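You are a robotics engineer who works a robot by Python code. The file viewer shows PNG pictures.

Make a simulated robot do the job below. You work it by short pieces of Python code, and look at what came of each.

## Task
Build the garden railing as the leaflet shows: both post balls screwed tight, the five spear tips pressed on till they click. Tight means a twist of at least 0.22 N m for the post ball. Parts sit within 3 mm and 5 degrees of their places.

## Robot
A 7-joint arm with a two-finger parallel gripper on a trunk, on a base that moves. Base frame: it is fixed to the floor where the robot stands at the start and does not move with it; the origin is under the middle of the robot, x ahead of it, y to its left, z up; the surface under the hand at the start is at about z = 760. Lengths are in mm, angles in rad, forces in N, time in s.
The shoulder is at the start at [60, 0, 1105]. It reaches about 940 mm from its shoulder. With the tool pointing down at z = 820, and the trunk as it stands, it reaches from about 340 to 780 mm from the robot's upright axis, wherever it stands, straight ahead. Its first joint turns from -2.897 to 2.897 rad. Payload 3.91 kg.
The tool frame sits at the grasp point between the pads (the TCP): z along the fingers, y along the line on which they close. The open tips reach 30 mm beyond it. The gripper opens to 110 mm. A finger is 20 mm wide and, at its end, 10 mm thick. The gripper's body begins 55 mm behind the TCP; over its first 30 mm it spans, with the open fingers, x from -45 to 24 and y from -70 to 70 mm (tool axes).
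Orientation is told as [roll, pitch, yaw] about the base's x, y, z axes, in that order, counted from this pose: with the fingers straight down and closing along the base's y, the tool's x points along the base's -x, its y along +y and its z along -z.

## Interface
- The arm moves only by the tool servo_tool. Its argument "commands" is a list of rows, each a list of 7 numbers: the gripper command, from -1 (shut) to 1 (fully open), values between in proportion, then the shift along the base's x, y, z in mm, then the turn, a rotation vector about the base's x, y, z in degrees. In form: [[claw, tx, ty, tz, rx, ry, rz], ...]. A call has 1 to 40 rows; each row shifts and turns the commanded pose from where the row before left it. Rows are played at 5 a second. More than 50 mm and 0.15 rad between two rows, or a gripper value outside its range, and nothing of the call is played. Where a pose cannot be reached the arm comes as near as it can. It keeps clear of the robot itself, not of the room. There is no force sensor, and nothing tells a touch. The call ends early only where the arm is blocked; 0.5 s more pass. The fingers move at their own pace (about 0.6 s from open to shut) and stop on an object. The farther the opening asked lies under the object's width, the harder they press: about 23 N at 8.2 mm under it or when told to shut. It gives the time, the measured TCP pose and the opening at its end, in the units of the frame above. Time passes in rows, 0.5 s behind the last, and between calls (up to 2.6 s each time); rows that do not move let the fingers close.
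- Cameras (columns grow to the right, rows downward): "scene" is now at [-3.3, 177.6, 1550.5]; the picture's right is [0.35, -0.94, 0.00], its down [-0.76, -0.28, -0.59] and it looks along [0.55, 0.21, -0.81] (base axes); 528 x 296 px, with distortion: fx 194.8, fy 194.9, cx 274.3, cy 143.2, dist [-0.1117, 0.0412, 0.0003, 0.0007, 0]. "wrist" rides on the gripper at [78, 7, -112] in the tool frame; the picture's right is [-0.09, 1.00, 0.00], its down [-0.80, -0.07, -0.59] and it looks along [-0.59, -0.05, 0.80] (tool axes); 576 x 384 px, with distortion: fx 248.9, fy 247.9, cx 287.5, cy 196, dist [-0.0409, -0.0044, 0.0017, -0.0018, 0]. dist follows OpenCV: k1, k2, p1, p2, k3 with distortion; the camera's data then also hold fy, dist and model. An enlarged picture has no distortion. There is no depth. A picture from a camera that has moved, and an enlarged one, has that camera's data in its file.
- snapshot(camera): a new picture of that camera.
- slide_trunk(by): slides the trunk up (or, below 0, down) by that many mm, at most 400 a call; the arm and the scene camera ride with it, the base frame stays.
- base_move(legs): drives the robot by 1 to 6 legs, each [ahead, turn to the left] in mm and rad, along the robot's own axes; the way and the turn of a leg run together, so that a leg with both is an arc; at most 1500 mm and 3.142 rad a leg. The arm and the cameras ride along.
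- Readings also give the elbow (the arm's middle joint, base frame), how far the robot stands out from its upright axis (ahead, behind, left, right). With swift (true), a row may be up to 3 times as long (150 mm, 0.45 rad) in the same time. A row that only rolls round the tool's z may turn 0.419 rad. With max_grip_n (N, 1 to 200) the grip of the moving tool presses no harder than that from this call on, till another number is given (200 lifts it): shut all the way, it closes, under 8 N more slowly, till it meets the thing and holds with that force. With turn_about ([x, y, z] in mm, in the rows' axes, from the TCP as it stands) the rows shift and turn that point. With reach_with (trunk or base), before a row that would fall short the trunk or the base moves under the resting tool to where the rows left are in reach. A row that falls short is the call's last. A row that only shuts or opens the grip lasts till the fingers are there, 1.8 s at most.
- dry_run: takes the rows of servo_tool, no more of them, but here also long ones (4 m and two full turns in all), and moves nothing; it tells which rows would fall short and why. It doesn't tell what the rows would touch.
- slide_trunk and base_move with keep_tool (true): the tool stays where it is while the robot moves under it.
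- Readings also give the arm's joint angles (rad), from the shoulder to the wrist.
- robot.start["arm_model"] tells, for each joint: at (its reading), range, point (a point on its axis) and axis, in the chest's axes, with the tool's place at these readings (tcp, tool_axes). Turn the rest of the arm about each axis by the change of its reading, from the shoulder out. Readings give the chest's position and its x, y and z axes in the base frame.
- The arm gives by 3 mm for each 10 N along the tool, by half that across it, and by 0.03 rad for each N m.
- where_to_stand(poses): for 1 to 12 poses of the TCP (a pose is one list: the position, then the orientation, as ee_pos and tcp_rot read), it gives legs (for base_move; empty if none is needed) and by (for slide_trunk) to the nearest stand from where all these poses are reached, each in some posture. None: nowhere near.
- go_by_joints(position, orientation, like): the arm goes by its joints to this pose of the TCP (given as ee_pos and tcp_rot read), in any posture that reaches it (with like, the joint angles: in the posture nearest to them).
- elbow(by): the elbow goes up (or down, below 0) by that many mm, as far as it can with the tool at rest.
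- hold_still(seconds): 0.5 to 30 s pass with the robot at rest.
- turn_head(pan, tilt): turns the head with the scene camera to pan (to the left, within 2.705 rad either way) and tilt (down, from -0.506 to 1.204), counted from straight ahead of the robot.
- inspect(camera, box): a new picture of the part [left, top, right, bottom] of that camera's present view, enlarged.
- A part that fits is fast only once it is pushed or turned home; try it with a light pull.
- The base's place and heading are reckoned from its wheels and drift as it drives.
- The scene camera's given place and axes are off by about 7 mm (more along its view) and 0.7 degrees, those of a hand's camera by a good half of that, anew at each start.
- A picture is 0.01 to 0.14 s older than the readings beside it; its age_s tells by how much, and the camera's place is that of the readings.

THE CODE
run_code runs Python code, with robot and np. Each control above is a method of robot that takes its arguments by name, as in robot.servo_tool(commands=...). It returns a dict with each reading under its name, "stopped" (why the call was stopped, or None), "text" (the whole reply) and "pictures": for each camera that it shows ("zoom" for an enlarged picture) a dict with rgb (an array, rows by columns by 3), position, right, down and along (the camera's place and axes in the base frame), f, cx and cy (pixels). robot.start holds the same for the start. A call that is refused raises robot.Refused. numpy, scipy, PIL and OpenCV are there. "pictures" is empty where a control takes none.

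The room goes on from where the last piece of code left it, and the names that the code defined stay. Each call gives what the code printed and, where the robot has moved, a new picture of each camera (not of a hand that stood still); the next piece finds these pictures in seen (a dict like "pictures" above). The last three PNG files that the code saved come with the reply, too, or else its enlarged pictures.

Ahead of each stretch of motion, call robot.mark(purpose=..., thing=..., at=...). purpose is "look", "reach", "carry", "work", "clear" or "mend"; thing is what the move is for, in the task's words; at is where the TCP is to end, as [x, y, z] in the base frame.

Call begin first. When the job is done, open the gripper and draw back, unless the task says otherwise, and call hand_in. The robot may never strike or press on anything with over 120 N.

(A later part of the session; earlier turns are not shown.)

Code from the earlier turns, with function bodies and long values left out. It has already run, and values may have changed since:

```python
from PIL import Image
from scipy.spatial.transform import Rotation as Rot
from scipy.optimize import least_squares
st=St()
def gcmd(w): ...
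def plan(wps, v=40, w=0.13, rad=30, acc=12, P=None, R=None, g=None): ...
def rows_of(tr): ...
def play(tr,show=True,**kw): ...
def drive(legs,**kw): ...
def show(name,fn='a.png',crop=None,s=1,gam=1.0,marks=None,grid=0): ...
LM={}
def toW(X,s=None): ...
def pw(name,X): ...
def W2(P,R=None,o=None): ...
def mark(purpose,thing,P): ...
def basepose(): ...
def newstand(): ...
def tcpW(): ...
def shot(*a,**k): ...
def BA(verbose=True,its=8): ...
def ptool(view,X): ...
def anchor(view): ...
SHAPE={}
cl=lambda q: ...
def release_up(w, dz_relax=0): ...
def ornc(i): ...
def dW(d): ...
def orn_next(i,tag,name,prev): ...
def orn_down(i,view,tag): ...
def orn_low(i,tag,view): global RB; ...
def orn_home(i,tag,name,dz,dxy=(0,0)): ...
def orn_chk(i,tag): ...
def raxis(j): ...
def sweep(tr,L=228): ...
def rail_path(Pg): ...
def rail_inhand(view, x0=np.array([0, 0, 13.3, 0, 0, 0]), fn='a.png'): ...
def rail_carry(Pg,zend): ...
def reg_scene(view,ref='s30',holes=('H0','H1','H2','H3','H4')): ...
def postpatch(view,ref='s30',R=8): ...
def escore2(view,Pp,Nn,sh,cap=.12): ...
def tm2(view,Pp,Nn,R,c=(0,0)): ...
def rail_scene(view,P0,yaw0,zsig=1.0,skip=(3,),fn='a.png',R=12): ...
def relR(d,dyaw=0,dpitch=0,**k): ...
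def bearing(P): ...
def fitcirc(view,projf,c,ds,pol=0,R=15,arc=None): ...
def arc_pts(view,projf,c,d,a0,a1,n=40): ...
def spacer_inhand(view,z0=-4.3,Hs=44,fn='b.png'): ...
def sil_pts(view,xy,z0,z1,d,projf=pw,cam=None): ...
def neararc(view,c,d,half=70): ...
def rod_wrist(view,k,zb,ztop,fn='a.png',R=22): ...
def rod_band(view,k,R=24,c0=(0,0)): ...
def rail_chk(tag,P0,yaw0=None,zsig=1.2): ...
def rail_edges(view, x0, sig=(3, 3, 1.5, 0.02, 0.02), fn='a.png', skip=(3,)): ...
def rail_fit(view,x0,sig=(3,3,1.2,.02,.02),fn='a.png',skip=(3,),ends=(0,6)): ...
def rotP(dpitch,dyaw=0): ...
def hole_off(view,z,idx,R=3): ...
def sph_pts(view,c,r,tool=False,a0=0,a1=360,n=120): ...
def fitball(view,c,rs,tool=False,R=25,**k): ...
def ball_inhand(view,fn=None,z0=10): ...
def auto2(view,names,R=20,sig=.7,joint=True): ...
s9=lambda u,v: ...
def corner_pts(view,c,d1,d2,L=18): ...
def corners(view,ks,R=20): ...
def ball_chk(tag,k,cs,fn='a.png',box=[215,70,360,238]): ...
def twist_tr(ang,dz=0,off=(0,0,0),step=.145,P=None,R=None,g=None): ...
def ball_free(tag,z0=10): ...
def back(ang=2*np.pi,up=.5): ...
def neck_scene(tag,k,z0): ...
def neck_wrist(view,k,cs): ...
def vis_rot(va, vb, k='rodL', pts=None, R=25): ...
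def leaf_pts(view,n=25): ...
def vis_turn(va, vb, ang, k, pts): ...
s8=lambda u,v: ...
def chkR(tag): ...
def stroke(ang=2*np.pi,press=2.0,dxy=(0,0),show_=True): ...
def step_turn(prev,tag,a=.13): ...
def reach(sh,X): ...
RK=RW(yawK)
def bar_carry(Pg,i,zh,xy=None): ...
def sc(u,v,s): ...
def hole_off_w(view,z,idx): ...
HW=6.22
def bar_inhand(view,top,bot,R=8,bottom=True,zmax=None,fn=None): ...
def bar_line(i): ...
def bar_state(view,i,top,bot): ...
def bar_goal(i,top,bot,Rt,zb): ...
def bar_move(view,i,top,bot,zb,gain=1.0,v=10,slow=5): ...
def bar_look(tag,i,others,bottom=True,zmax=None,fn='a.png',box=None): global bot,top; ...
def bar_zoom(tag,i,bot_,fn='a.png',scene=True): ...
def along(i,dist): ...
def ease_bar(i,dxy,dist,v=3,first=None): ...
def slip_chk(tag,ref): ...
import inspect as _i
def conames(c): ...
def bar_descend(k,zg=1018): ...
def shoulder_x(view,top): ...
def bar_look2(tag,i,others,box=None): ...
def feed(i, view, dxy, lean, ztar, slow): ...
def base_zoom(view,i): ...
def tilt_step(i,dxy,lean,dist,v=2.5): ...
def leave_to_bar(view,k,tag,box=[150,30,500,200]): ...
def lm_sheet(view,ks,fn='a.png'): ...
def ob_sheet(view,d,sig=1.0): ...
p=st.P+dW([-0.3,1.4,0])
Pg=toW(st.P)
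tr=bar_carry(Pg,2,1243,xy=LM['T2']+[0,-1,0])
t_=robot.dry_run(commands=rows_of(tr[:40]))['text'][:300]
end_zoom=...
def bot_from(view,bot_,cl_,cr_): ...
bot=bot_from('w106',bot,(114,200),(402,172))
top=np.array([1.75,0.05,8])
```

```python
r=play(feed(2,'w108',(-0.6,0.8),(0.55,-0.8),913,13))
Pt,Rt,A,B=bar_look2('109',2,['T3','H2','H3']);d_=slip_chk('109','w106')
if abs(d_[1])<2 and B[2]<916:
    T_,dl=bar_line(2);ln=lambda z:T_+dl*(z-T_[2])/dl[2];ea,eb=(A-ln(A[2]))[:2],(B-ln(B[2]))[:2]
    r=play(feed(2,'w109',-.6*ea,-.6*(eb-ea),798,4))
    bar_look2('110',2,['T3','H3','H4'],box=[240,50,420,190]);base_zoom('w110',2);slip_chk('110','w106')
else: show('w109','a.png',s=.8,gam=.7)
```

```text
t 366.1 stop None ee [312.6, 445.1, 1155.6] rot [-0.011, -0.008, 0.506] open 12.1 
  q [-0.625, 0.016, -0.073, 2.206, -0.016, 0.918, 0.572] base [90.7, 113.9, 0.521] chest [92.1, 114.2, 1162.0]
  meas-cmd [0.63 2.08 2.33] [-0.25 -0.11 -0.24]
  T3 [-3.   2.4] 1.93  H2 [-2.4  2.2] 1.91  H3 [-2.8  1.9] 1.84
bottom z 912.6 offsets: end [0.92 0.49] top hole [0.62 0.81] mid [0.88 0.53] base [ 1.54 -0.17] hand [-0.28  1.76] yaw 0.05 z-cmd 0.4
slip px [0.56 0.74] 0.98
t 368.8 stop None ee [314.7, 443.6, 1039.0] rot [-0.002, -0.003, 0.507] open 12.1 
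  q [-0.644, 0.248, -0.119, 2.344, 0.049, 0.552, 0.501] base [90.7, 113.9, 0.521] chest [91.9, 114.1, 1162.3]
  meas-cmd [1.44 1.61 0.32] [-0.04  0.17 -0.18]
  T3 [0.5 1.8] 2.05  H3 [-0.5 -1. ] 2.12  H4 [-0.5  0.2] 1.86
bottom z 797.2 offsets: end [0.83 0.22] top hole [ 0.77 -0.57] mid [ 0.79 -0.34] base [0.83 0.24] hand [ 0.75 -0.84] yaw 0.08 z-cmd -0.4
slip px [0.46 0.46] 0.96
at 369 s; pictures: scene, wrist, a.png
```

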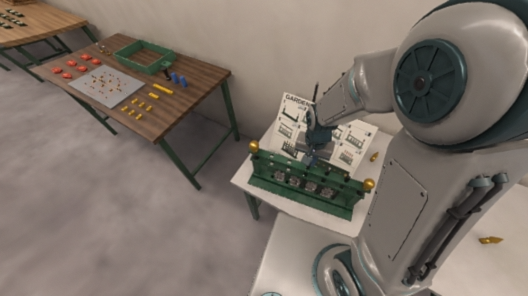

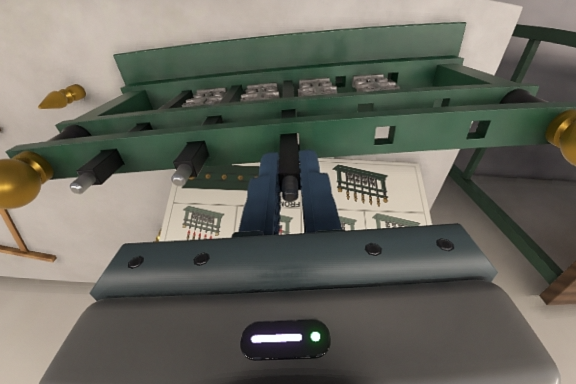

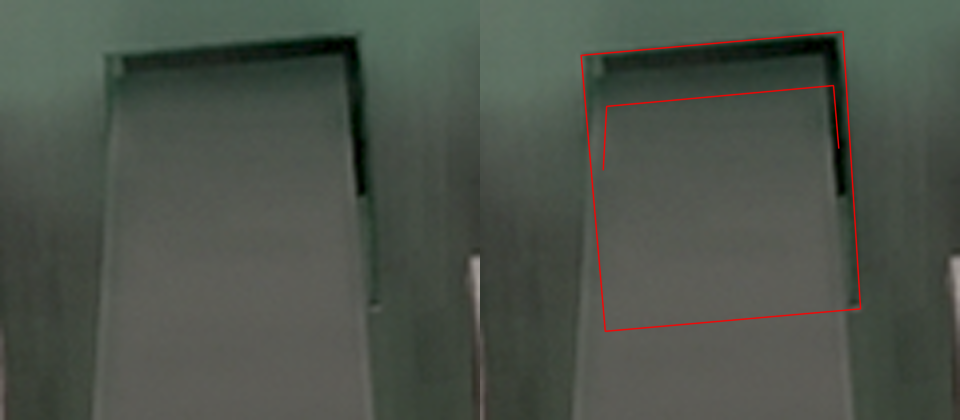

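```python
bot=bot+[1.75,-0.5,0];bar_state('w110',2,top,bot)
r=play(tilt_step(2,(-0.4,.3),(1.3,-0.1),11))
Pt,Rt,A,B=bar_look2('111',2,['T3','H3','H4'],box=[240,50,420,190]);base_zoom('w111',2);d_=slip_chk('111','w106')
if abs(d_[1])<2.5 and B[2]<789:
    r=play(plan([(st.P+along(2,B[2]-772.0),)],v=4,acc=4))
    Pt,Rt,A,B=bar_look2('112',2,['T3','H3','H4'],box=[240,50,420,230]);d_=slip_chk('112','w106');show('w112','a.png',s=.8,gam=.7)
```

```text
bottom z 797.2 offsets: end [-0.84 -0.52] top hole [ 0.35 -0.76] mid [-0.   -0.69] base [-0.87 -0.51] hand [ 0.75 -0.84] yaw 0.08 z-cmd -0.4
t 370.5 stop None ee [314.6, 442.3, 1028.8] rot [-0.001, -0.01, 0.506] open 12.1 
  q [-0.644, 0.269, -0.117, 2.36, 0.049, 0.508, 0.503] base [90.7, 113.9, 0.521] chest [91.9, 114.1, 1162.3]
  meas-cmd [1.75 0.18 1.12] [ 0.11  0.14 -0.23]
  T3 [ 4.7 -4.3] 2.18  H3 [ 3.2 -3.3] 2.15  H4 [ 3.9 -2.4] 1.95
bottom z 787.4 offsets: end [-0.21 -0.59] top hole [-0.81 -1.13] mid [-0.64 -0.98] base [-0.22 -0.6 ] hand [-0.97 -1.28] yaw 0.03 z-cmd 0.8
slip px [0.32 0.55] 0.95
t 371.5 stop None ee [315.7, 441.5, 1015.5] rot [-0.007, -0.009, 0.506] open 12.1 
  q [-0.642, 0.307, -0.113, 2.36, 0.052, 0.473, 0.503] base [90.7, 113.9, 0.521] chest [91.6, 113.7, 1162.4]
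  meas-cmd [ 2.74 -0.6   3.22] [-0.22  0.02 -0.24]
  T3 [5.4 1.2] 2.02  H3 [ 1.9 -1.5] 2.12  H4 [ 2.1 -0.8] 2.02
bottom z 773.5 offsets: end [ 0.35 -0.81] top hole [ 0.21 -0.48] mid [ 0.24 -0.56] base [ 0.34 -0.78] hand [ 0.18 -0.42] yaw -0.02 z-cmd 2.4
slip px [-0.22  0.77] 0.95
at 372 s; pictures: scene, wrist, a.png
```

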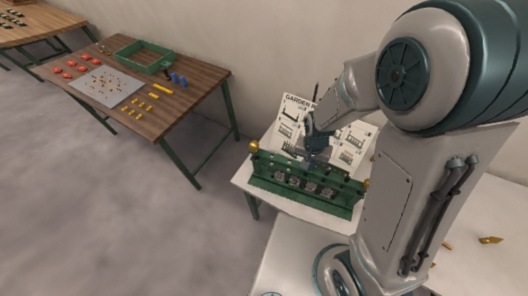

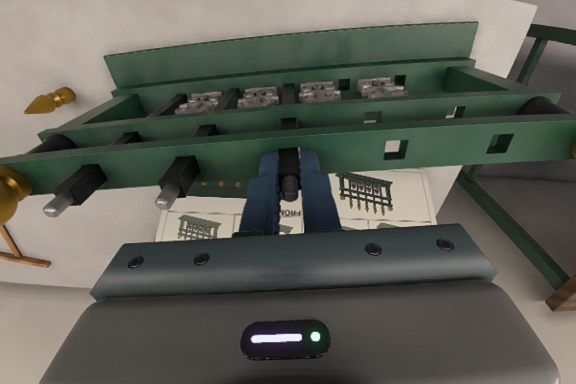

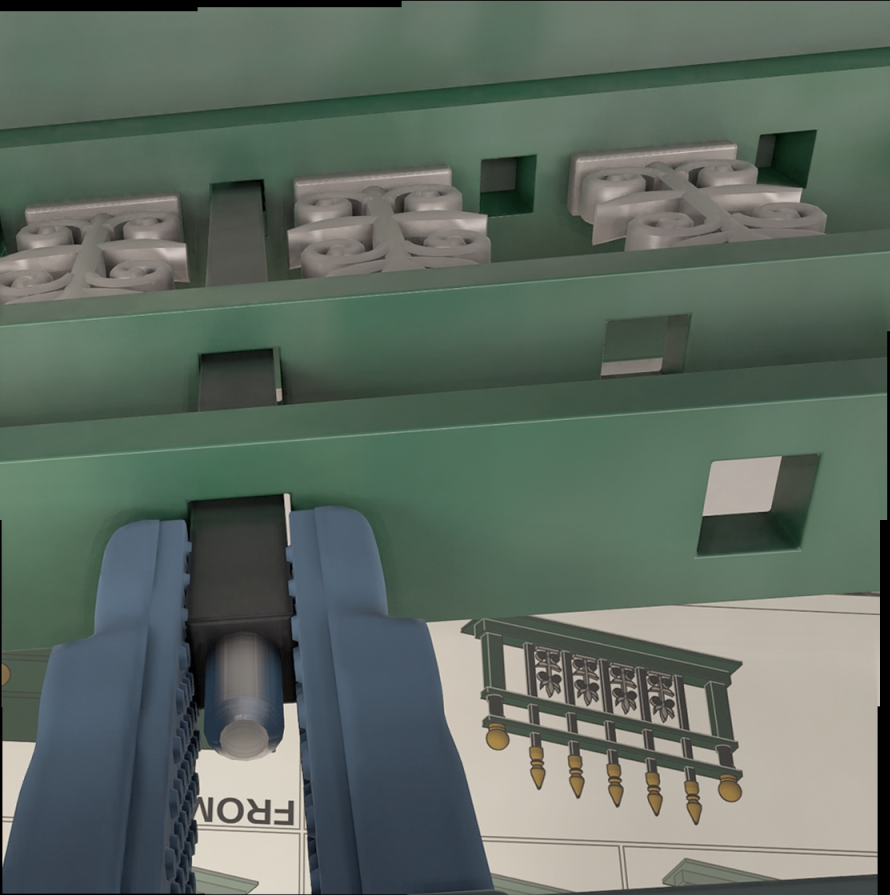

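```python
Pa,Ra=anchor('w112');b_=LM['bar3'];print(basepose());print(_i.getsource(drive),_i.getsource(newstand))
mark('clear','bar',Pa+[0,0,45]);play(release_up(30),show=False)
shot('w112r','wrist',[240,90,350,230],sc=6);show('w112r','b.png',s=.7,gam=.7)
hdW=np.radians(8.7);dv=67*np.array([np.cos(hdW),np.sin(hdW),0])
mark('reach','bar',[b_[0],b_[1],1018])
Pl=np.array([b_[0]-6,b_[1],1095])-dv
tr=plan([W2(Pa+[0,0,45]),W2([Pa[0]+30,Pa[1]+5,1092]),W2(Pl+[-50,-8,2],RK),W2(Pl,RK,30)],rad=25,acc=12)
t_=robot.dry_run(commands=rows_of(tr[:40]))['text'][:300];print(t_)
if 'every row' in t_:
    play(tr);drive([[67,0]]);newstand();print(basepose(),tcpW()[0])
    shot('w113','wrist',[130,30,480,200],sc=4)
    lm_sheet('w113',['bar3','bar4','rkFR','rkBR','rkFL'])
```

```text
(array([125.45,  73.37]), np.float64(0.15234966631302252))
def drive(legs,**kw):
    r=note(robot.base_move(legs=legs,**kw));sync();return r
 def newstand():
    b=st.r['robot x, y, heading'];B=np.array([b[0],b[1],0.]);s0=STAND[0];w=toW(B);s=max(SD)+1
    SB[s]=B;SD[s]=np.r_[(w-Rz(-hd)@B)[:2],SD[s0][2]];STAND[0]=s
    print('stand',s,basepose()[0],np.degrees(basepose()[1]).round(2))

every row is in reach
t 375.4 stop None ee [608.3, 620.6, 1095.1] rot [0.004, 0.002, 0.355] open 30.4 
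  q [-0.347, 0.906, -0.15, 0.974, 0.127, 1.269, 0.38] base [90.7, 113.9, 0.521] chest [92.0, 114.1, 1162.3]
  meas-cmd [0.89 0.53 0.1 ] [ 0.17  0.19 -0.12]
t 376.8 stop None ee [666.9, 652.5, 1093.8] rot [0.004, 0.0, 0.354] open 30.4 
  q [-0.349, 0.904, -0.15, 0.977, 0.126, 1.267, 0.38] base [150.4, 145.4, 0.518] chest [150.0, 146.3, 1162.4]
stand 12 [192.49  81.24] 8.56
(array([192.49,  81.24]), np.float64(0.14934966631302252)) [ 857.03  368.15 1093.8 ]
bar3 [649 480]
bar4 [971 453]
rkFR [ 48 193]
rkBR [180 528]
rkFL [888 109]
at 377 s; pictures: scene, wrist, b.png, a.png
```

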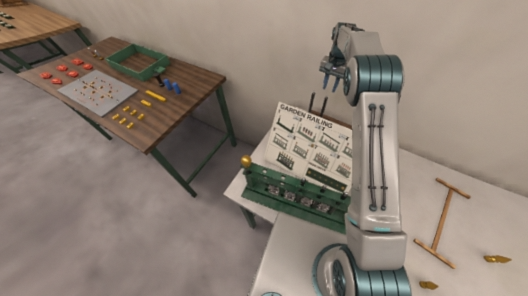

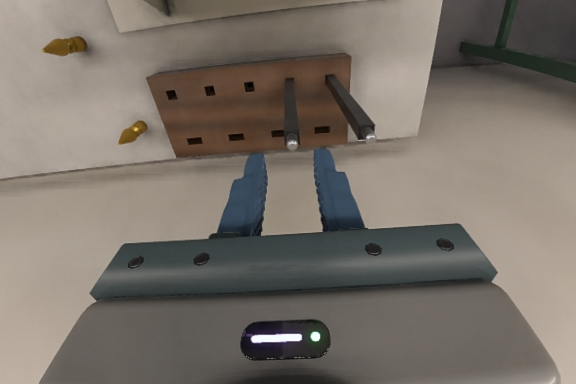

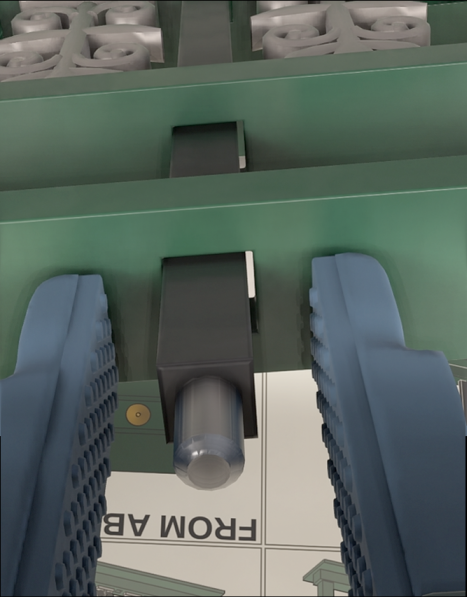

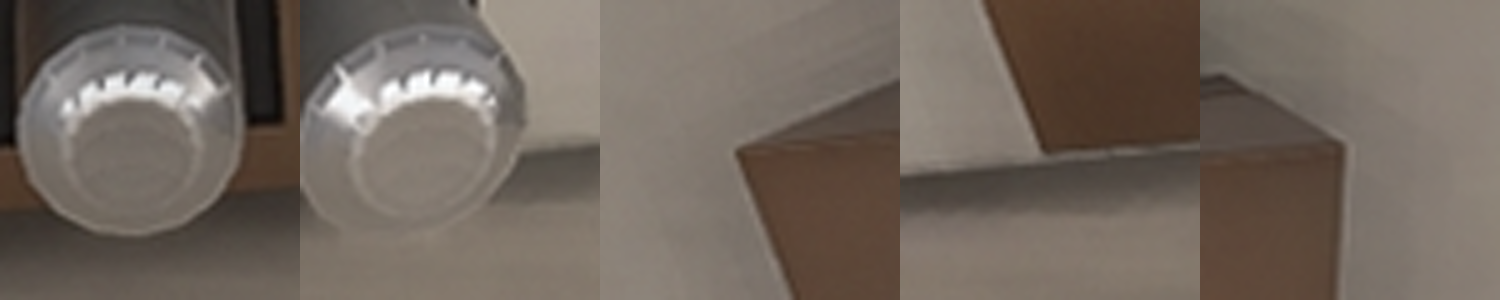

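```python
ob_sheet('w113',{'bar3':(132,158),'bar4':(122,158),'rkFR':(137,152),'rkBR':(144,155),'rkFL':(145,142)});BA(True,4)
Pt,Rt=anchor('w113');print(Pt,np.degrees(Rot.from_matrix(Rt@RK.T).as_rotvec()))
LM_keep=LM['bar3'].copy();LM['bar3']=LM_keep+[-1.0,0,0]
Pg=bar_descend(3);LM['bar3']=LM_keep
shot('w114','wrist',[235,110,345,230],sc=6)
show('w114','a.png',s=.7,gam=.7,marks=[ptool('w114',[0,0,-6.6]),ptool('w114',cl(np.array([[HW,-HW,8],[HW,HW,8],[-HW,HW,8],[-HW,-HW,8]])))])
```

```text
scene [-1.16  0.16 -0.06] [ 5.94  1.38 10.27] +- [0.05 0.06 0.05] [0.79 0.75 0.8 ]
wrist [-0.03  0.11 -0.09] [-1.82 -1.7  -0.35] +- [0.03 0.04 0.05] [0.22 0.22 0.42]
stand 12 [-2.05  4.83] 0.74 rms {'w108': 0.1, 'w109': 0.1, 'w110': 0.3, 'w111': 0.2, 'w112': 0.3, 'w113': 0.5}
big []
[ 857.05  367.54 1094.3 ] [ 0.17 -0.06 -0.27]
t 379.0 stop None ee [671.2, 655.5, 1017.0] rot [0.003, 0.001, 0.36] open 24.5 
  q [-0.344, 0.993, -0.138, 1.028, 0.131, 1.131, 0.37] base [150.5, 145.4, 0.52] chest [150.2, 146.5, 1162.4]
  meas-cmd [ 0.59  0.98 -1.  ] [0.14 0.11 0.06]
at 379 s; pictures: scene, wrist, a.png
```

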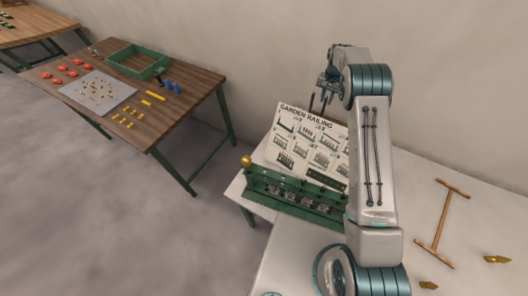

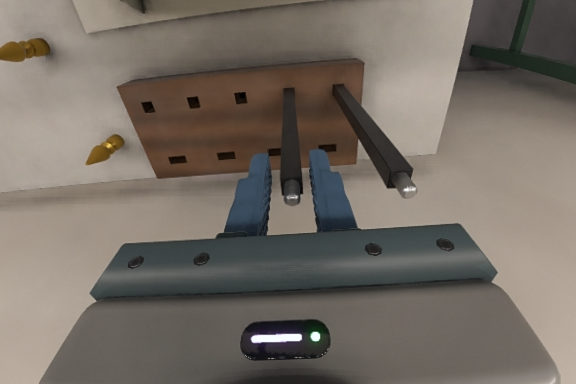

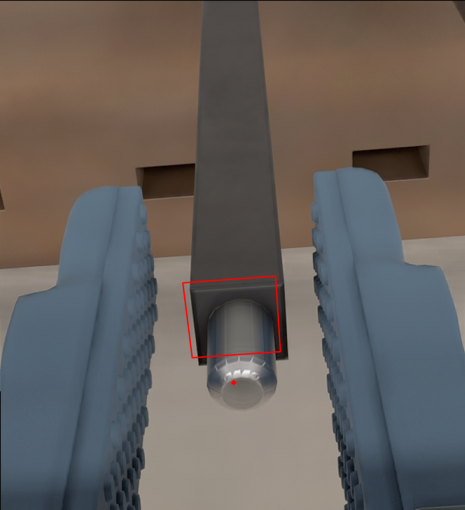

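```python
p=st.P+dW([0.4,0.8,0])
r=play([(p,st.R,-1.0),(p,st.R,-1.0),(p,st.R,-1.0)])
Pg=toW(st.P)
mark('carry','bar',[LM['H3'][0],LM['H3'][1],1013])
tr=bar_carry(Pg,3,1243,xy=LM['T3']+[0,0,0])
t_=robot.dry_run(commands=rows_of(tr[:40]))['text'][:300];print(len(tr),t_)
if 'every row' in t_ and st.r['opening']<14:
    r=play(tr)
    top=np.array([0,0,7.5]);bot=np.array([1,0,240.6])
    shot('w115','wrist',[215,55,365,200],sc=6)
    m=auto2('w115',['T4','H3','H4'],R=22,sig=.6);BA(False,4)
    s_=shoulder_x('w115',top);print(np.round(s_[::2].T,1))
    end_zoom('w115',3,bot);show('w115','b.png',s=.7,gam=.7,marks=m)
```

```text
t 380.0 stop None ee [670.4, 657.0, 1018.3] rot [0.0, 0.002, 0.358] open 12.0 
  q [-0.347, 0.998, -0.14, 1.018, 0.129, 1.14, 0.374] base [150.5, 145.4, 0.52] chest [150.2, 146.4, 1162.4]
  meas-cmd [-0.3   1.58  0.3 ] [-0.04  0.11 -0.06]
26 every row is in reach
t 385.6 stop None ee [278.7, 503.2, 1243.4] rot [-0.001, 0.003, 0.51] open 12.0 
  q [-0.716, -0.103, 0.099, 2.059, 0.012, 1.187, 0.819] base [150.5, 145.4, 0.52] chest [150.2, 146.4, 1162.4]
  meas-cmd [-1.18  2.28  0.4 ] [-0.13  0.12  0.19]
  T4 [7.8 4.4] 2.14  H3 [4.5 1.9] 1.5  H4 [4.8 2.2] 1.54
[[-3.  -2.8 -2.6 -2.4 -2.2 -2.  -1.8 -1.6 -1.4 -1.2 -1.  -0.8 -0.6 -0.4 -0.2  0.   0.2  0.4  0.6  0.8  1.   1.2  1.4  1.6  1.8  2.   2.2  2.4  2.6
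   2.8  3.   3.2  3.4  3.6  3.8  4. ]
 [13.2 12.2 10.   9.8 10.6 11.3 12.6 14.8 21.7 28.6 25.5 15.7 19.1 17.7 24.1 24.6 24.6 24.8 24.7 24.8 24.8 24.7 24.7 24.8 24.7 24.7 24.7 24.7 24.8
  24.9 24.9 25.  24.9 24.8 24.7 24.8]]
crop origin 398 149
at 386 s; pictures: scene, wrist, a.png, b.png
```

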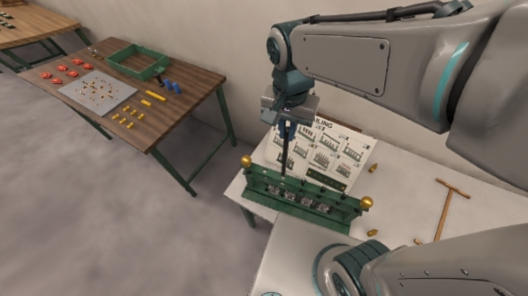

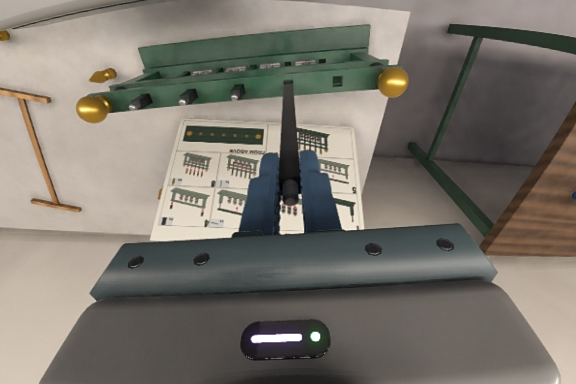

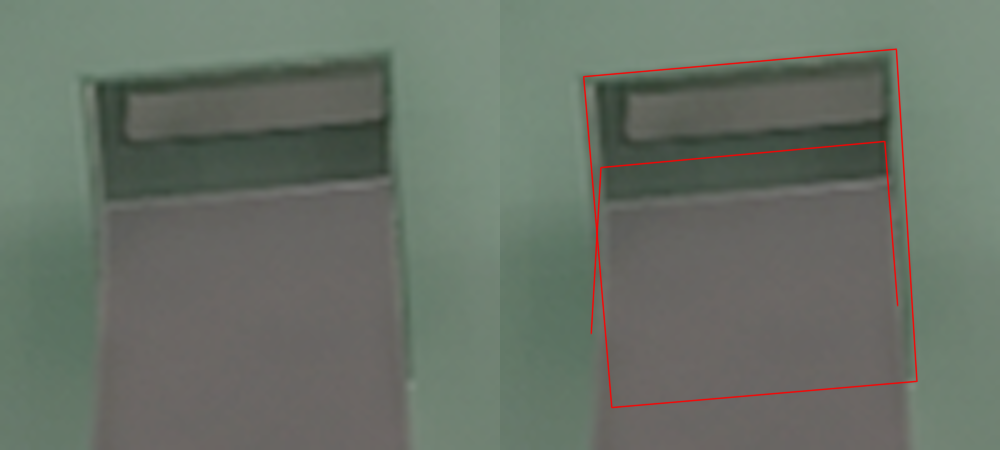

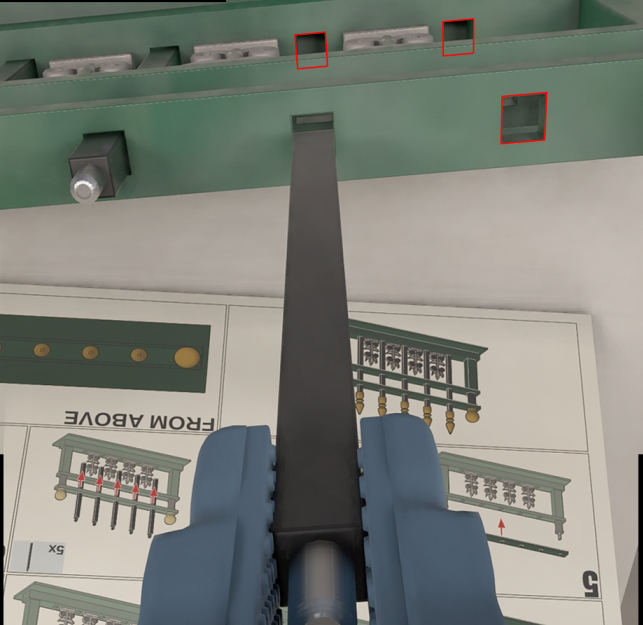

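```python
bot=bot_from('w115',bot,(104,203),(391,177));top=np.array([-0.7,0.0,7.5])
bar_state('w115',3,top,bot)
r=play(bar_move('w115',3,top,bot,982,gain=.7))
BOX=[215,55,365,200]
bar_look2('116',3,['T4','H3','H4'],box=BOX);slip_chk('116','w115')
bar_zoom('116',3,bot,scene=False)
```

```text
bot [-0.47  0.1 ] [ 0.39 -0.01 -0.39 -0.  ]
bottom z 1002.5 offsets: end [-0.56 -0.02] top hole [-0.84  0.06] mid [-1.31  0.2 ] base [-2.47  0.54] hand [ 1.56 -0.64] yaw 0.22 z-cmd 0.1
t 386.9 stop None ee [277.8, 504.1, 1223.4] rot [0.001, -0.002, 0.501] open 12.0 
  q [-0.714, -0.089, 0.105, 2.103, 0.009, 1.124, 0.831] base [150.5, 145.4, 0.52] chest [150.2, 146.5, 1162.4]
  meas-cmd [-0.98  3.18  0.87] [ 0.07  0.31 -0.17]
  T4 [ 1.  -2.6] 2.1  H3 [ 0.2 -3.1] 1.59  H4 [ 0.9 -2.9] 1.58
bottom z 982.3 offsets: end [0.63 1.49] top hole [0.59 1.56] mid [0.42 1.85] base [0.   2.58] hand [1.4  0.16] yaw -0.28 z-cmd 0.3
slip px [0.44 0.03] 0.99
at 387 s; pictures: scene, wrist, a.png
```

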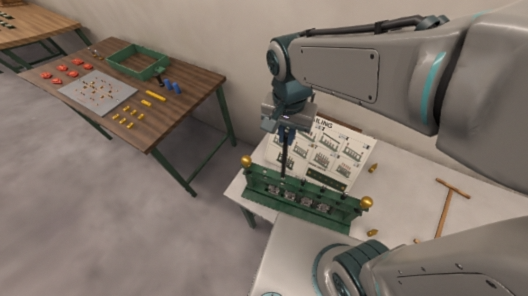

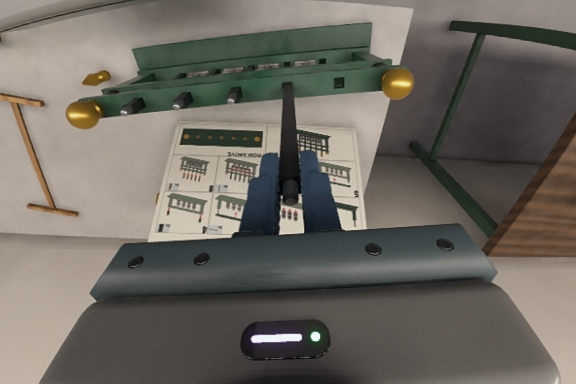

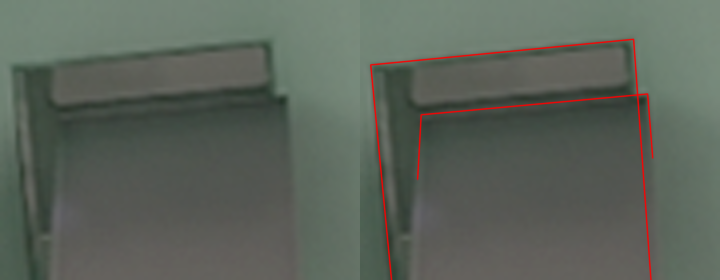

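```python
r=ease_bar(3,(-0.5,-1.1),12,v=2.2)
bar_look2('117',3,['T4','H3','H4'],box=BOX);slip_chk('117','w115')
bar_zoom('117',3,bot,scene=False)
```

```text
t 388.7 stop None ee [279.4, 502.1, 1211.0] rot [0.001, -0.003, 0.501] open 12.0 
  q [-0.712, -0.082, 0.106, 2.133, 0.009, 1.087, 0.831] base [150.5, 145.4, 0.52] chest [150.2, 146.6, 1162.4]
  meas-cmd [0.61 2.4  0.47] [ 0.1   0.26 -0.17]
  T4 [ 2.8 -2.4] 2.05  H3 [ 2.4 -2.4] 1.59  H4 [ 2.3 -2.2] 1.66
bottom z 970.1 offsets: end [0.05 0.27] top hole [0.05 0.26] mid [-0.18  0.58] base [-0.76  1.36] hand [ 1.11 -1.17] yaw -0.24 z-cmd 0.2
slip px [0.06 0.16] 1.0
at 389 s; pictures: scene, wrist, a.png
```

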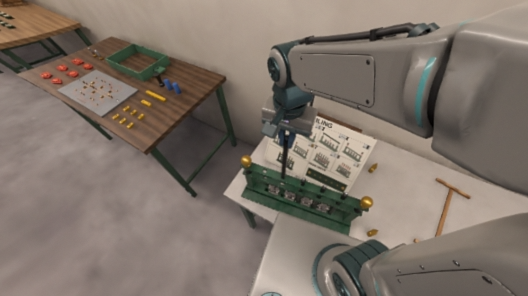

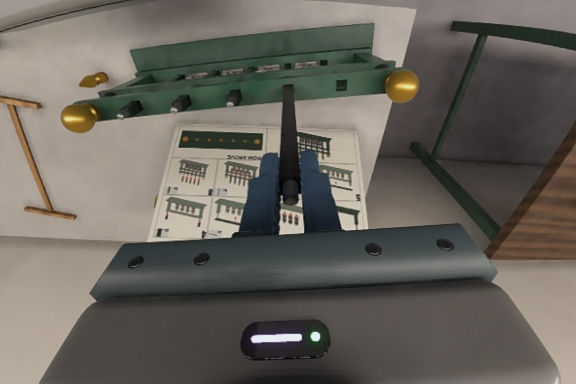

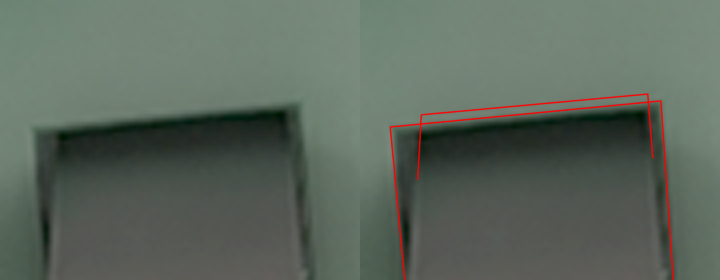

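```python
def offs(i,A,B):
    T_,dl=bar_line(i);ln=lambda z:T_+dl*(z-T_[2])/dl[2];return (A-ln(A[2]))[:2],(B-ln(B[2]))[:2]
r=play(feed(3,'w117',(-0.8,0.6),(0.55,-0.9),913,13))
Pt,Rt,A,B=bar_look2('118',3,['T4','H3','H4'],box=[215,55,385,200]);d_=slip_chk('118','w115')
if abs(d_[1])<2 and B[2]<916:
    ea,eb=offs(3,A,B)
    r=play(feed(3,'w118',-.6*ea,-.6*(eb-ea)+[.8,0],798,4))
    bar_look2('119',3,['T4','H4'],box=[215,50,410,190]);base_zoom('w119',3);slip_chk('119','w115')
else: show('w118','a.png',s=.8,gam=.7)
```

```text
t 391.1 stop None ee [277.8, 503.4, 1153.9] rot [-0.007, -0.005, 0.5] open 12.0 
  q [-0.71, -0.005, 0.119, 2.234, -0.01, 0.915, 0.852] base [150.5, 145.4, 0.52] chest [150.1, 146.6, 1162.4]
  meas-cmd [-0.39  3.49  0.47] [-0.09  0.13 -0.23]
  T4 [-1.4 -3. ] 1.99  H3 [-1.8 -3.2] 2.0  H4 [-1.4 -3. ] 1.92
bottom z 912.2 offsets: end [ 0.34 -1.19] top hole [ 0.42 -1.03] mid [ 0.35 -1.17] base [ 0.18 -1.52] hand [ 0.65 -0.55] yaw -0.26 z-cmd -0.7
slip px [0.99 0.17] 0.98
t 393.6 stop None ee [278.0, 501.8, 1040.3] rot [-0.008, -0.017, 0.5] open 12.0 
  q [-0.777, 0.225, 0.066, 2.377, -0.065, 0.536, 0.913] base [150.5, 145.4, 0.52] chest [150.2, 146.7, 1162.7]
  meas-cmd [-0.43  1.85  1.04] [ 0.02 -0.31 -0.23]
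  T4 [-1.   7.5] 1.97  H4 [-0.1  2.1] 2.03
bottom z 798.5 offsets: end [ 1.73 -1.03] top hole [-0.53 -0.65] mid [ 0.14 -0.76] base [ 1.82 -1.04] hand [-1.33 -0.52] yaw -0.21 z-cmd -0.2
slip px [2.04 1.41] 0.95
at 394 s; pictures: scene, wrist, a.png
```

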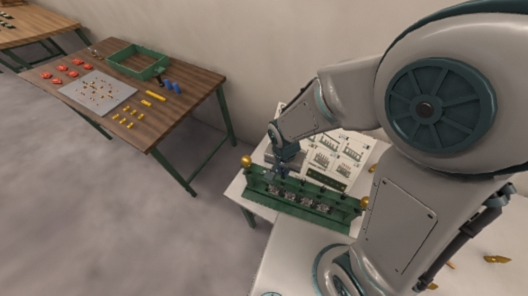

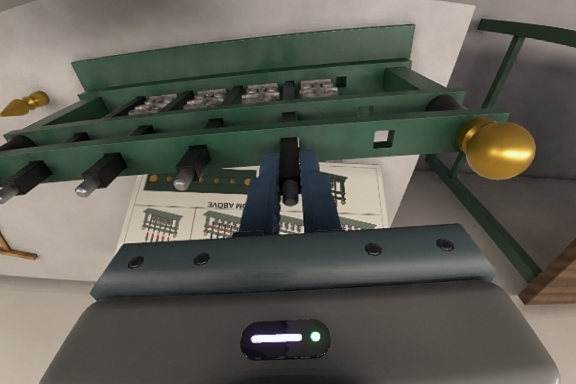

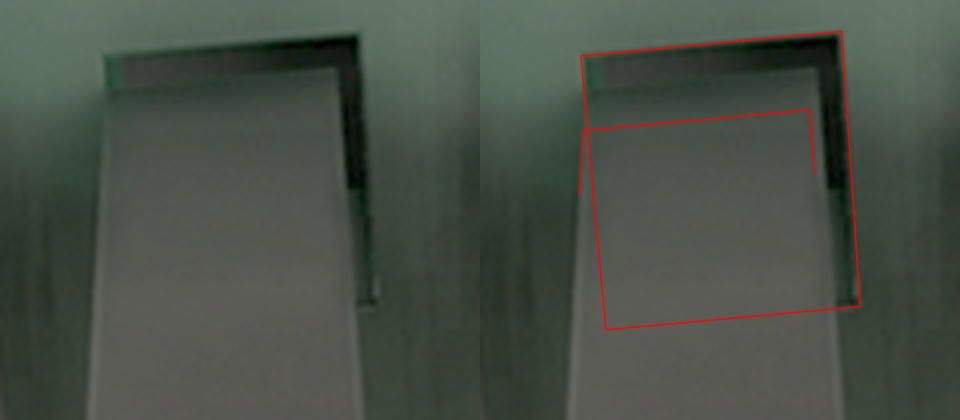

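```python
def bot_from_base(view,i,cl_,cr_):
    q=pw(view,LM['H%d'%i]);o=np.array([int(q[0])-60,int(q[1])-45]);uv=o+(np.array([cl_,cr_])+.5)/4-.5
    f_=lambda x_:(ptool(view,np.array([[x_[0]+HW,x_[1]-HW,bot[2]],[x_[0]+HW,x_[1]+HW,bot[2]]]))-uv).ravel()
    s_=least_squares(f_,bot[:2]);print('bot',s_.x,s_.fun);return np.r_[s_.x,bot[2]]
bot=bot_from_base('w119',3,(107,88),(337,68));top=top+[-.1,.15,0];Pt,Rt,A,B=bar_state('w119',3,top,bot)
ea,eb=offs(3,A,B)
r=play(tilt_step(3,-.5*ea,-.85*eb+.5*ea,12))
Pt,Rt,A,B=bar_look2('120',3,['T4','H4'],box=[215,50,410,190]);base_zoom('w120',3);d_=slip_chk('120','w115')
if abs(d_[1])<3 and B[2]<789:
    r=play(plan([(st.P+along(3,B[2]-772.0),)],v=4,acc=4))
    Pt,Rt,A,B=bar_look2('121',3,['T4','H4'],box=[215,50,420,230]);d_=slip_chk('121','w115');show('w121','a.png',s=.7,gam=.7)
```

```text
bot [1.62 0.61] [ 0.33  0.11 -0.33 -0.12]
bottom z 798.5 offsets: end [-0.41 -0.8 ] top hole [-1.03 -0.47] mid [-0.85 -0.57] base [-0.39 -0.81] hand [-1.25 -0.36] yaw -0.21 z-cmd -0.2
t 395.3 stop None ee [279.6, 501.9, 1028.7] rot [-0.003, -0.011, 0.503] open 12.0 
  q [-0.768, 0.257, 0.066, 2.382, -0.059, 0.501, 0.901] base [150.5, 145.4, 0.52] chest [150.2, 146.5, 1162.7]
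  meas-cmd [0.58 1.57 1.44] [ 0.02  0.02 -0.06]
  T4 [1.2 1.8] 1.95  H4 [-0.   0.1] 1.97
bottom z 786.1 offsets: end [-0.28 -0.11] top hole [ 0.41 -0.11] mid [ 0.22 -0.11] base [-0.26 -0.11] hand [ 0.59 -0.11] yaw -0.18 z-cmd -0.6
slip px [1.68 1.39] 0.96
t 396.6 stop None ee [279.1, 503.9, 1014.1] rot [-0.003, -0.011, 0.503] open 12.0 
  q [-0.771, 0.295, 0.065, 2.386, -0.066, 0.459, 0.906] base [150.5, 145.4, 0.52] chest [149.8, 145.9, 1162.9]
  meas-cmd [-0.01  3.59  0.89] [ 0.02  0.02 -0.06]
  T4 [1.2 2.6] 1.94  H4 [1.1 1.2] 1.96
bottom z 772.6 offsets: end [-0.38  0.62] top hole [0.56 0.34] mid [0.32 0.41] base [-0.28  0.59] hand [0.72 0.29] yaw -0.16 z-cmd 0.0
slip px [1.65 1.54] 0.96
at 397 s; pictures: scene, wrist, a.png
```

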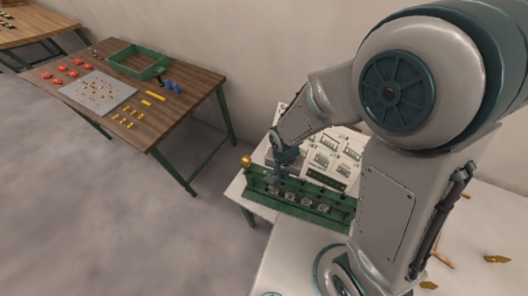

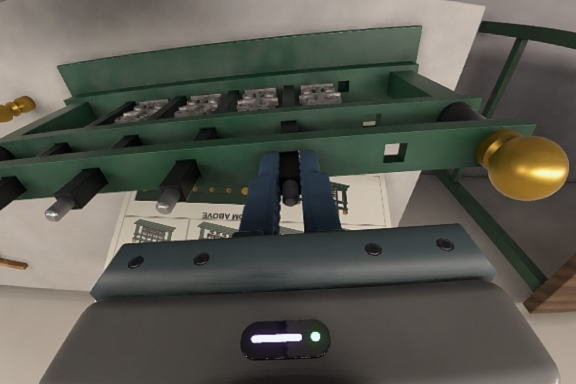

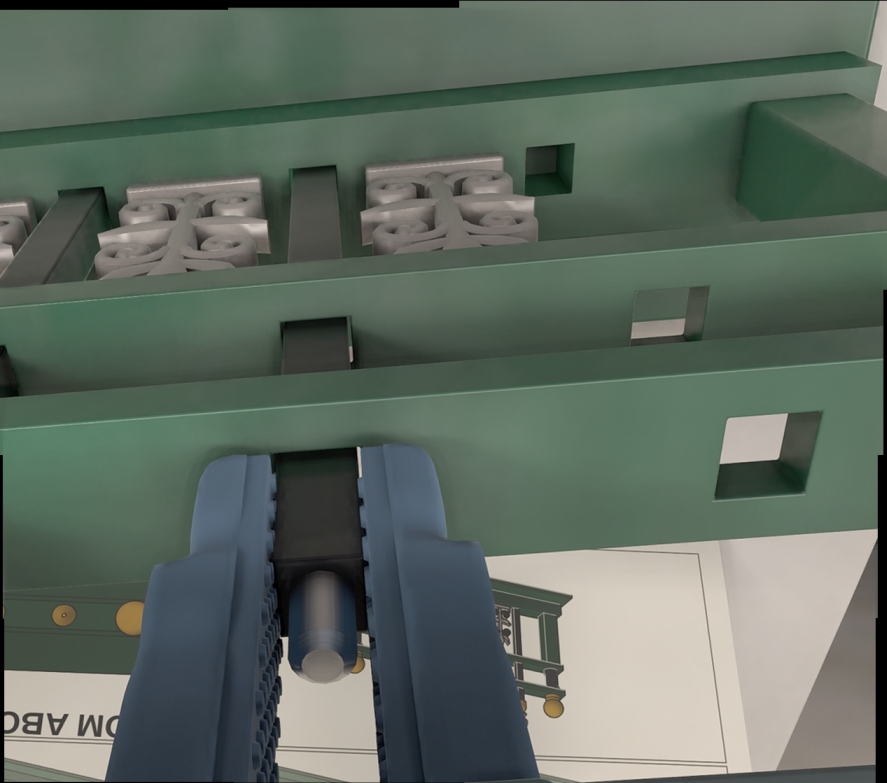

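```python
leave_to_bar('w121',4,'122',box=[100,30,400,200])
show('w122r','b.png',s=.7,gam=.7)
lm_sheet('w122',['bar4','rkFR','rkBR','rkFL','rs2'])
```

```text
every row is in reach
t 400.7 stop None ee [643.1, 711.2, 1094.1] rot [-0.002, -0.005, 0.361] open 30.1 
  q [-0.375, 1.018, -0.03, 0.749, 0.023, 1.374, 0.513] base [150.5, 145.4, 0.52] chest [150.1, 146.3, 1164.0]
  meas-cmd [-1.1  -0.49 -0.9 ] [-0.01 -0.31  0.22]
bar4 [771 480]
rkFR [ 18 196]
rkBR [177 527]
rkFL [844 121]
rs2 [579 434]
at 401 s; pictures: scene, wrist, b.png, a.png
```

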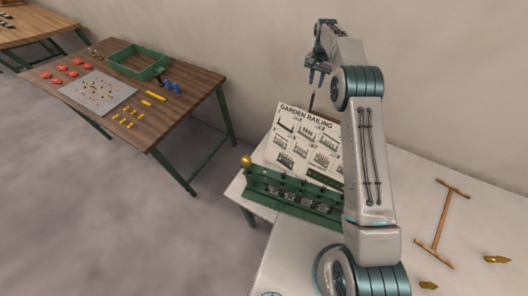

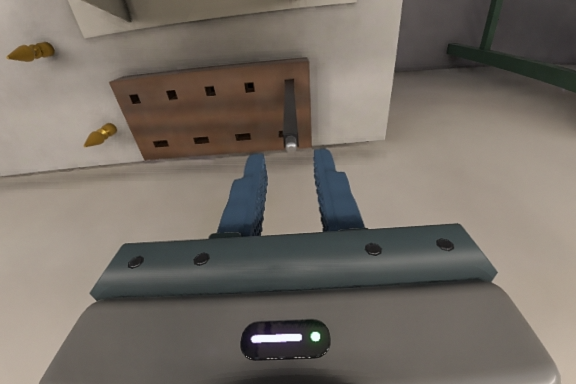

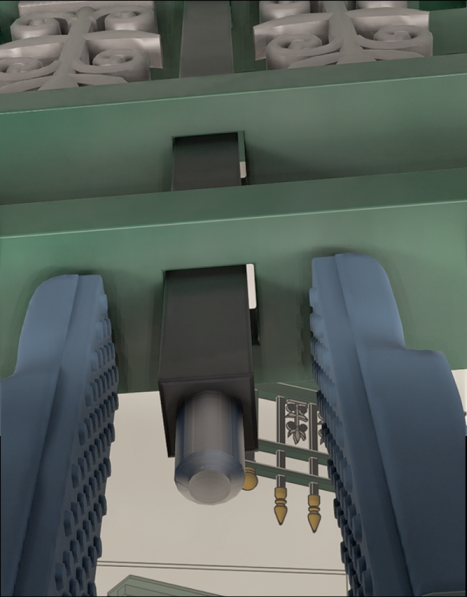

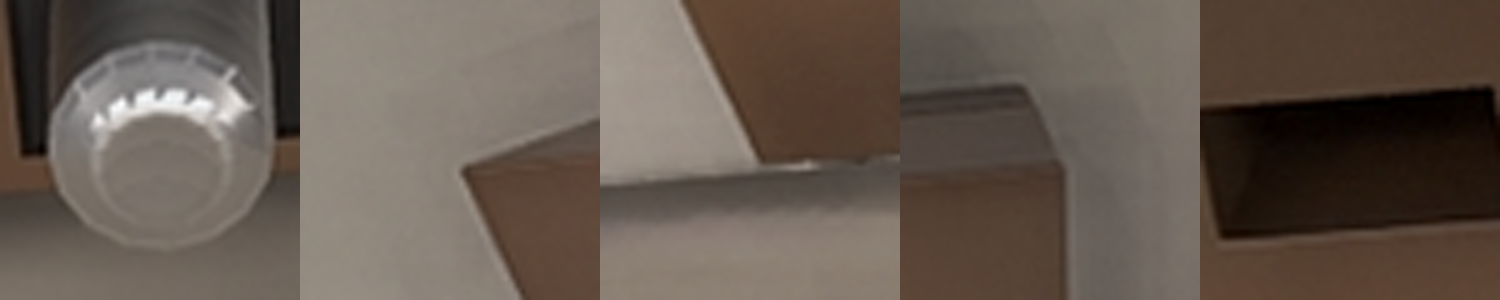

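```python
ob_sheet('w122',{'bar4':(163,170),'rkFR':(163,170),'rkBR':(161,165),'rkFL':(163,162),'rs2':(153,164)});BA(True,4)
Pt,Rt=anchor('w122');print(Pt,np.degrees(Rot.from_matrix(Rt@RK.T).as_rotvec()))
LM_keep=LM['bar4'].copy();LM['bar4']=LM_keep+[-0.6,0.6,0]
Pg=bar_descend(4);LM['bar4']=LM_keep
shot('w123','wrist',[235,110,345,230],sc=6)
show('w123','a.png',s=.7,gam=.7,marks=[ptool('w123',[0,0,-6.6]),ptool('w123',cl(np.array([[HW,-HW,8],[HW,HW,8],[-HW,HW,8],[-HW,-HW,8]])))])
```

```text
scene [-1.17  0.16 -0.05] [ 5.97  1.19 10.22] +- [0.05 0.05 0.05] [0.78 0.75 0.77]
wrist [-0.03  0.11 -0.09] [-1.81 -1.71 -0.32] +- [0.03 0.04 0.05] [0.22 0.22 0.41]
stand 12 [-1.87  3.04] 0.82 rms {'w117': 0.1, 'w118': 0.2, 'w119': 0.3, 'w120': 0.1, 'w121': 0.1, 'w122': 0.5}
big []
[ 855.49  431.07 1094.65] [-0.12 -0.24  0.19]
t 402.9 stop None ee [648.6, 715.6, 1018.9] rot [-0.002, 0.004, 0.355] open 24.4 
  q [-0.372, 1.112, -0.028, 0.777, 0.028, 1.257, 0.515] base [150.5, 145.4, 0.52] chest [149.7, 146.2, 1163.9]
  meas-cmd [-0.43  1.18  0.9 ] [-0.19  0.17 -0.15]
at 403 s; pictures: scene, wrist, a.png
```

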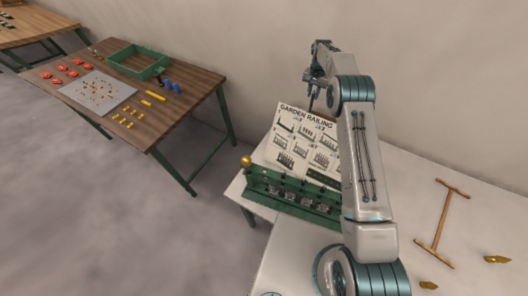

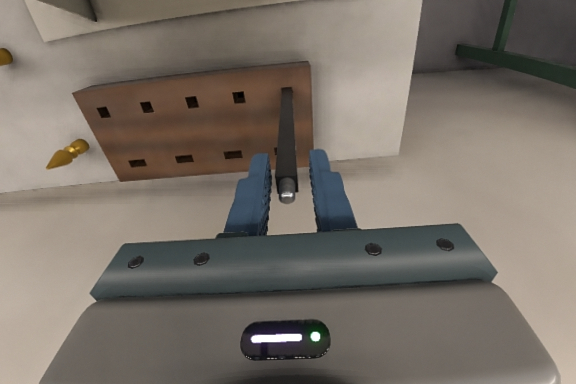

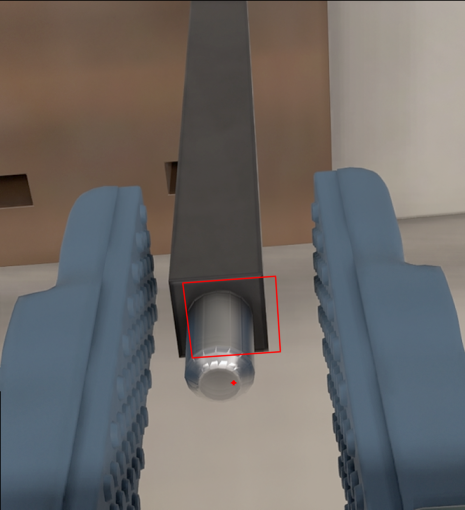

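```python
p=st.P+dW([0,-1.3,0])
r=play([(p,st.R,gcmd(18)),(p,st.R,-1.0),(p,st.R,-1.0)])
Pg=toW(st.P)
mark('carry','bar',[LM['H4'][0],LM['H4'][1],1013])
tr=bar_carry(Pg,4,1243,xy=LM['T4']+[0,0,0])
t_=robot.dry_run(commands=rows_of(tr[:40]))['text'][:300];print(len(tr),t_)
if 'every row' in t_ and st.r['opening']<14:
    r=play(tr)
    top=np.array([0,0,8.3]);bot=np.array([0.5,0,241.4])
    BOX=[170,55,410,200]
    shot('w124','wrist',BOX,sc=6)
    m=auto2('w124',['H4'],R=22,sig=.6);BA(False,4)
    s_=shoulder_x('w124',top);print(np.round(s_[::2].T,1))
    end_zoom('w124',4,bot);show('w124','b.png',s=.9,gam=.7,marks=m+[pw('w124',cl(SHAPE['T0'](LM['T%d'%j]))) for j in (2,3)])
```

```text
t 403.8 stop None ee [650.6, 716.2, 1018.9] rot [-0.002, 0.004, 0.355] open 12.1 
  q [-0.37, 1.114, -0.028, 0.773, 0.028, 1.258, 0.513] base [150.5, 145.4, 0.52] chest [149.7, 146.2, 1164.0]
  meas-cmd [1.1  2.99 0.9 ] [-0.19  0.17 -0.15]
26 every row is in reach
t 409.3 stop None ee [246.9, 565.3, 1242.6] rot [0.001, 0.002, 0.501] open 12.1 
  q [-0.764, 0.038, 0.178, 1.908, -0.005, 1.196, 0.958] base [150.5, 145.4, 0.52] chest [149.7, 146.2, 1163.9]
  meas-cmd [ 1.05  1.51 -0.4 ] [-0.01  0.13 -0.24]
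  H4 [ 3.  -2.5] 1.51
[[-3.  -2.8 -2.6 -2.4 -2.2 -2.  -1.8 -1.6 -1.4 -1.2 -1.  -0.8 -0.6 -0.4 -0.2  0.   0.2  0.4  0.6  0.8  1.   1.2  1.4  1.6  1.8  2.   2.2  2.4  2.6
   2.8  3.   3.2  3.4  3.6  3.8  4. ]
 [22.7 21.6 20.2 18.6 17.2 16.1 15.  14.9 13.9 12.7 13.3 14.2 15.  16.6 19.3 29.8 35.1 26.4 19.  22.3 21.4 26.1 26.1 26.3 26.3 26.4 26.3 26.4 26.5
  26.3 26.5 26.7 26.8 27.3 27.2 27.3]]
crop origin 677 158
at 409 s; pictures: scene, wrist, a.png, b.png
```

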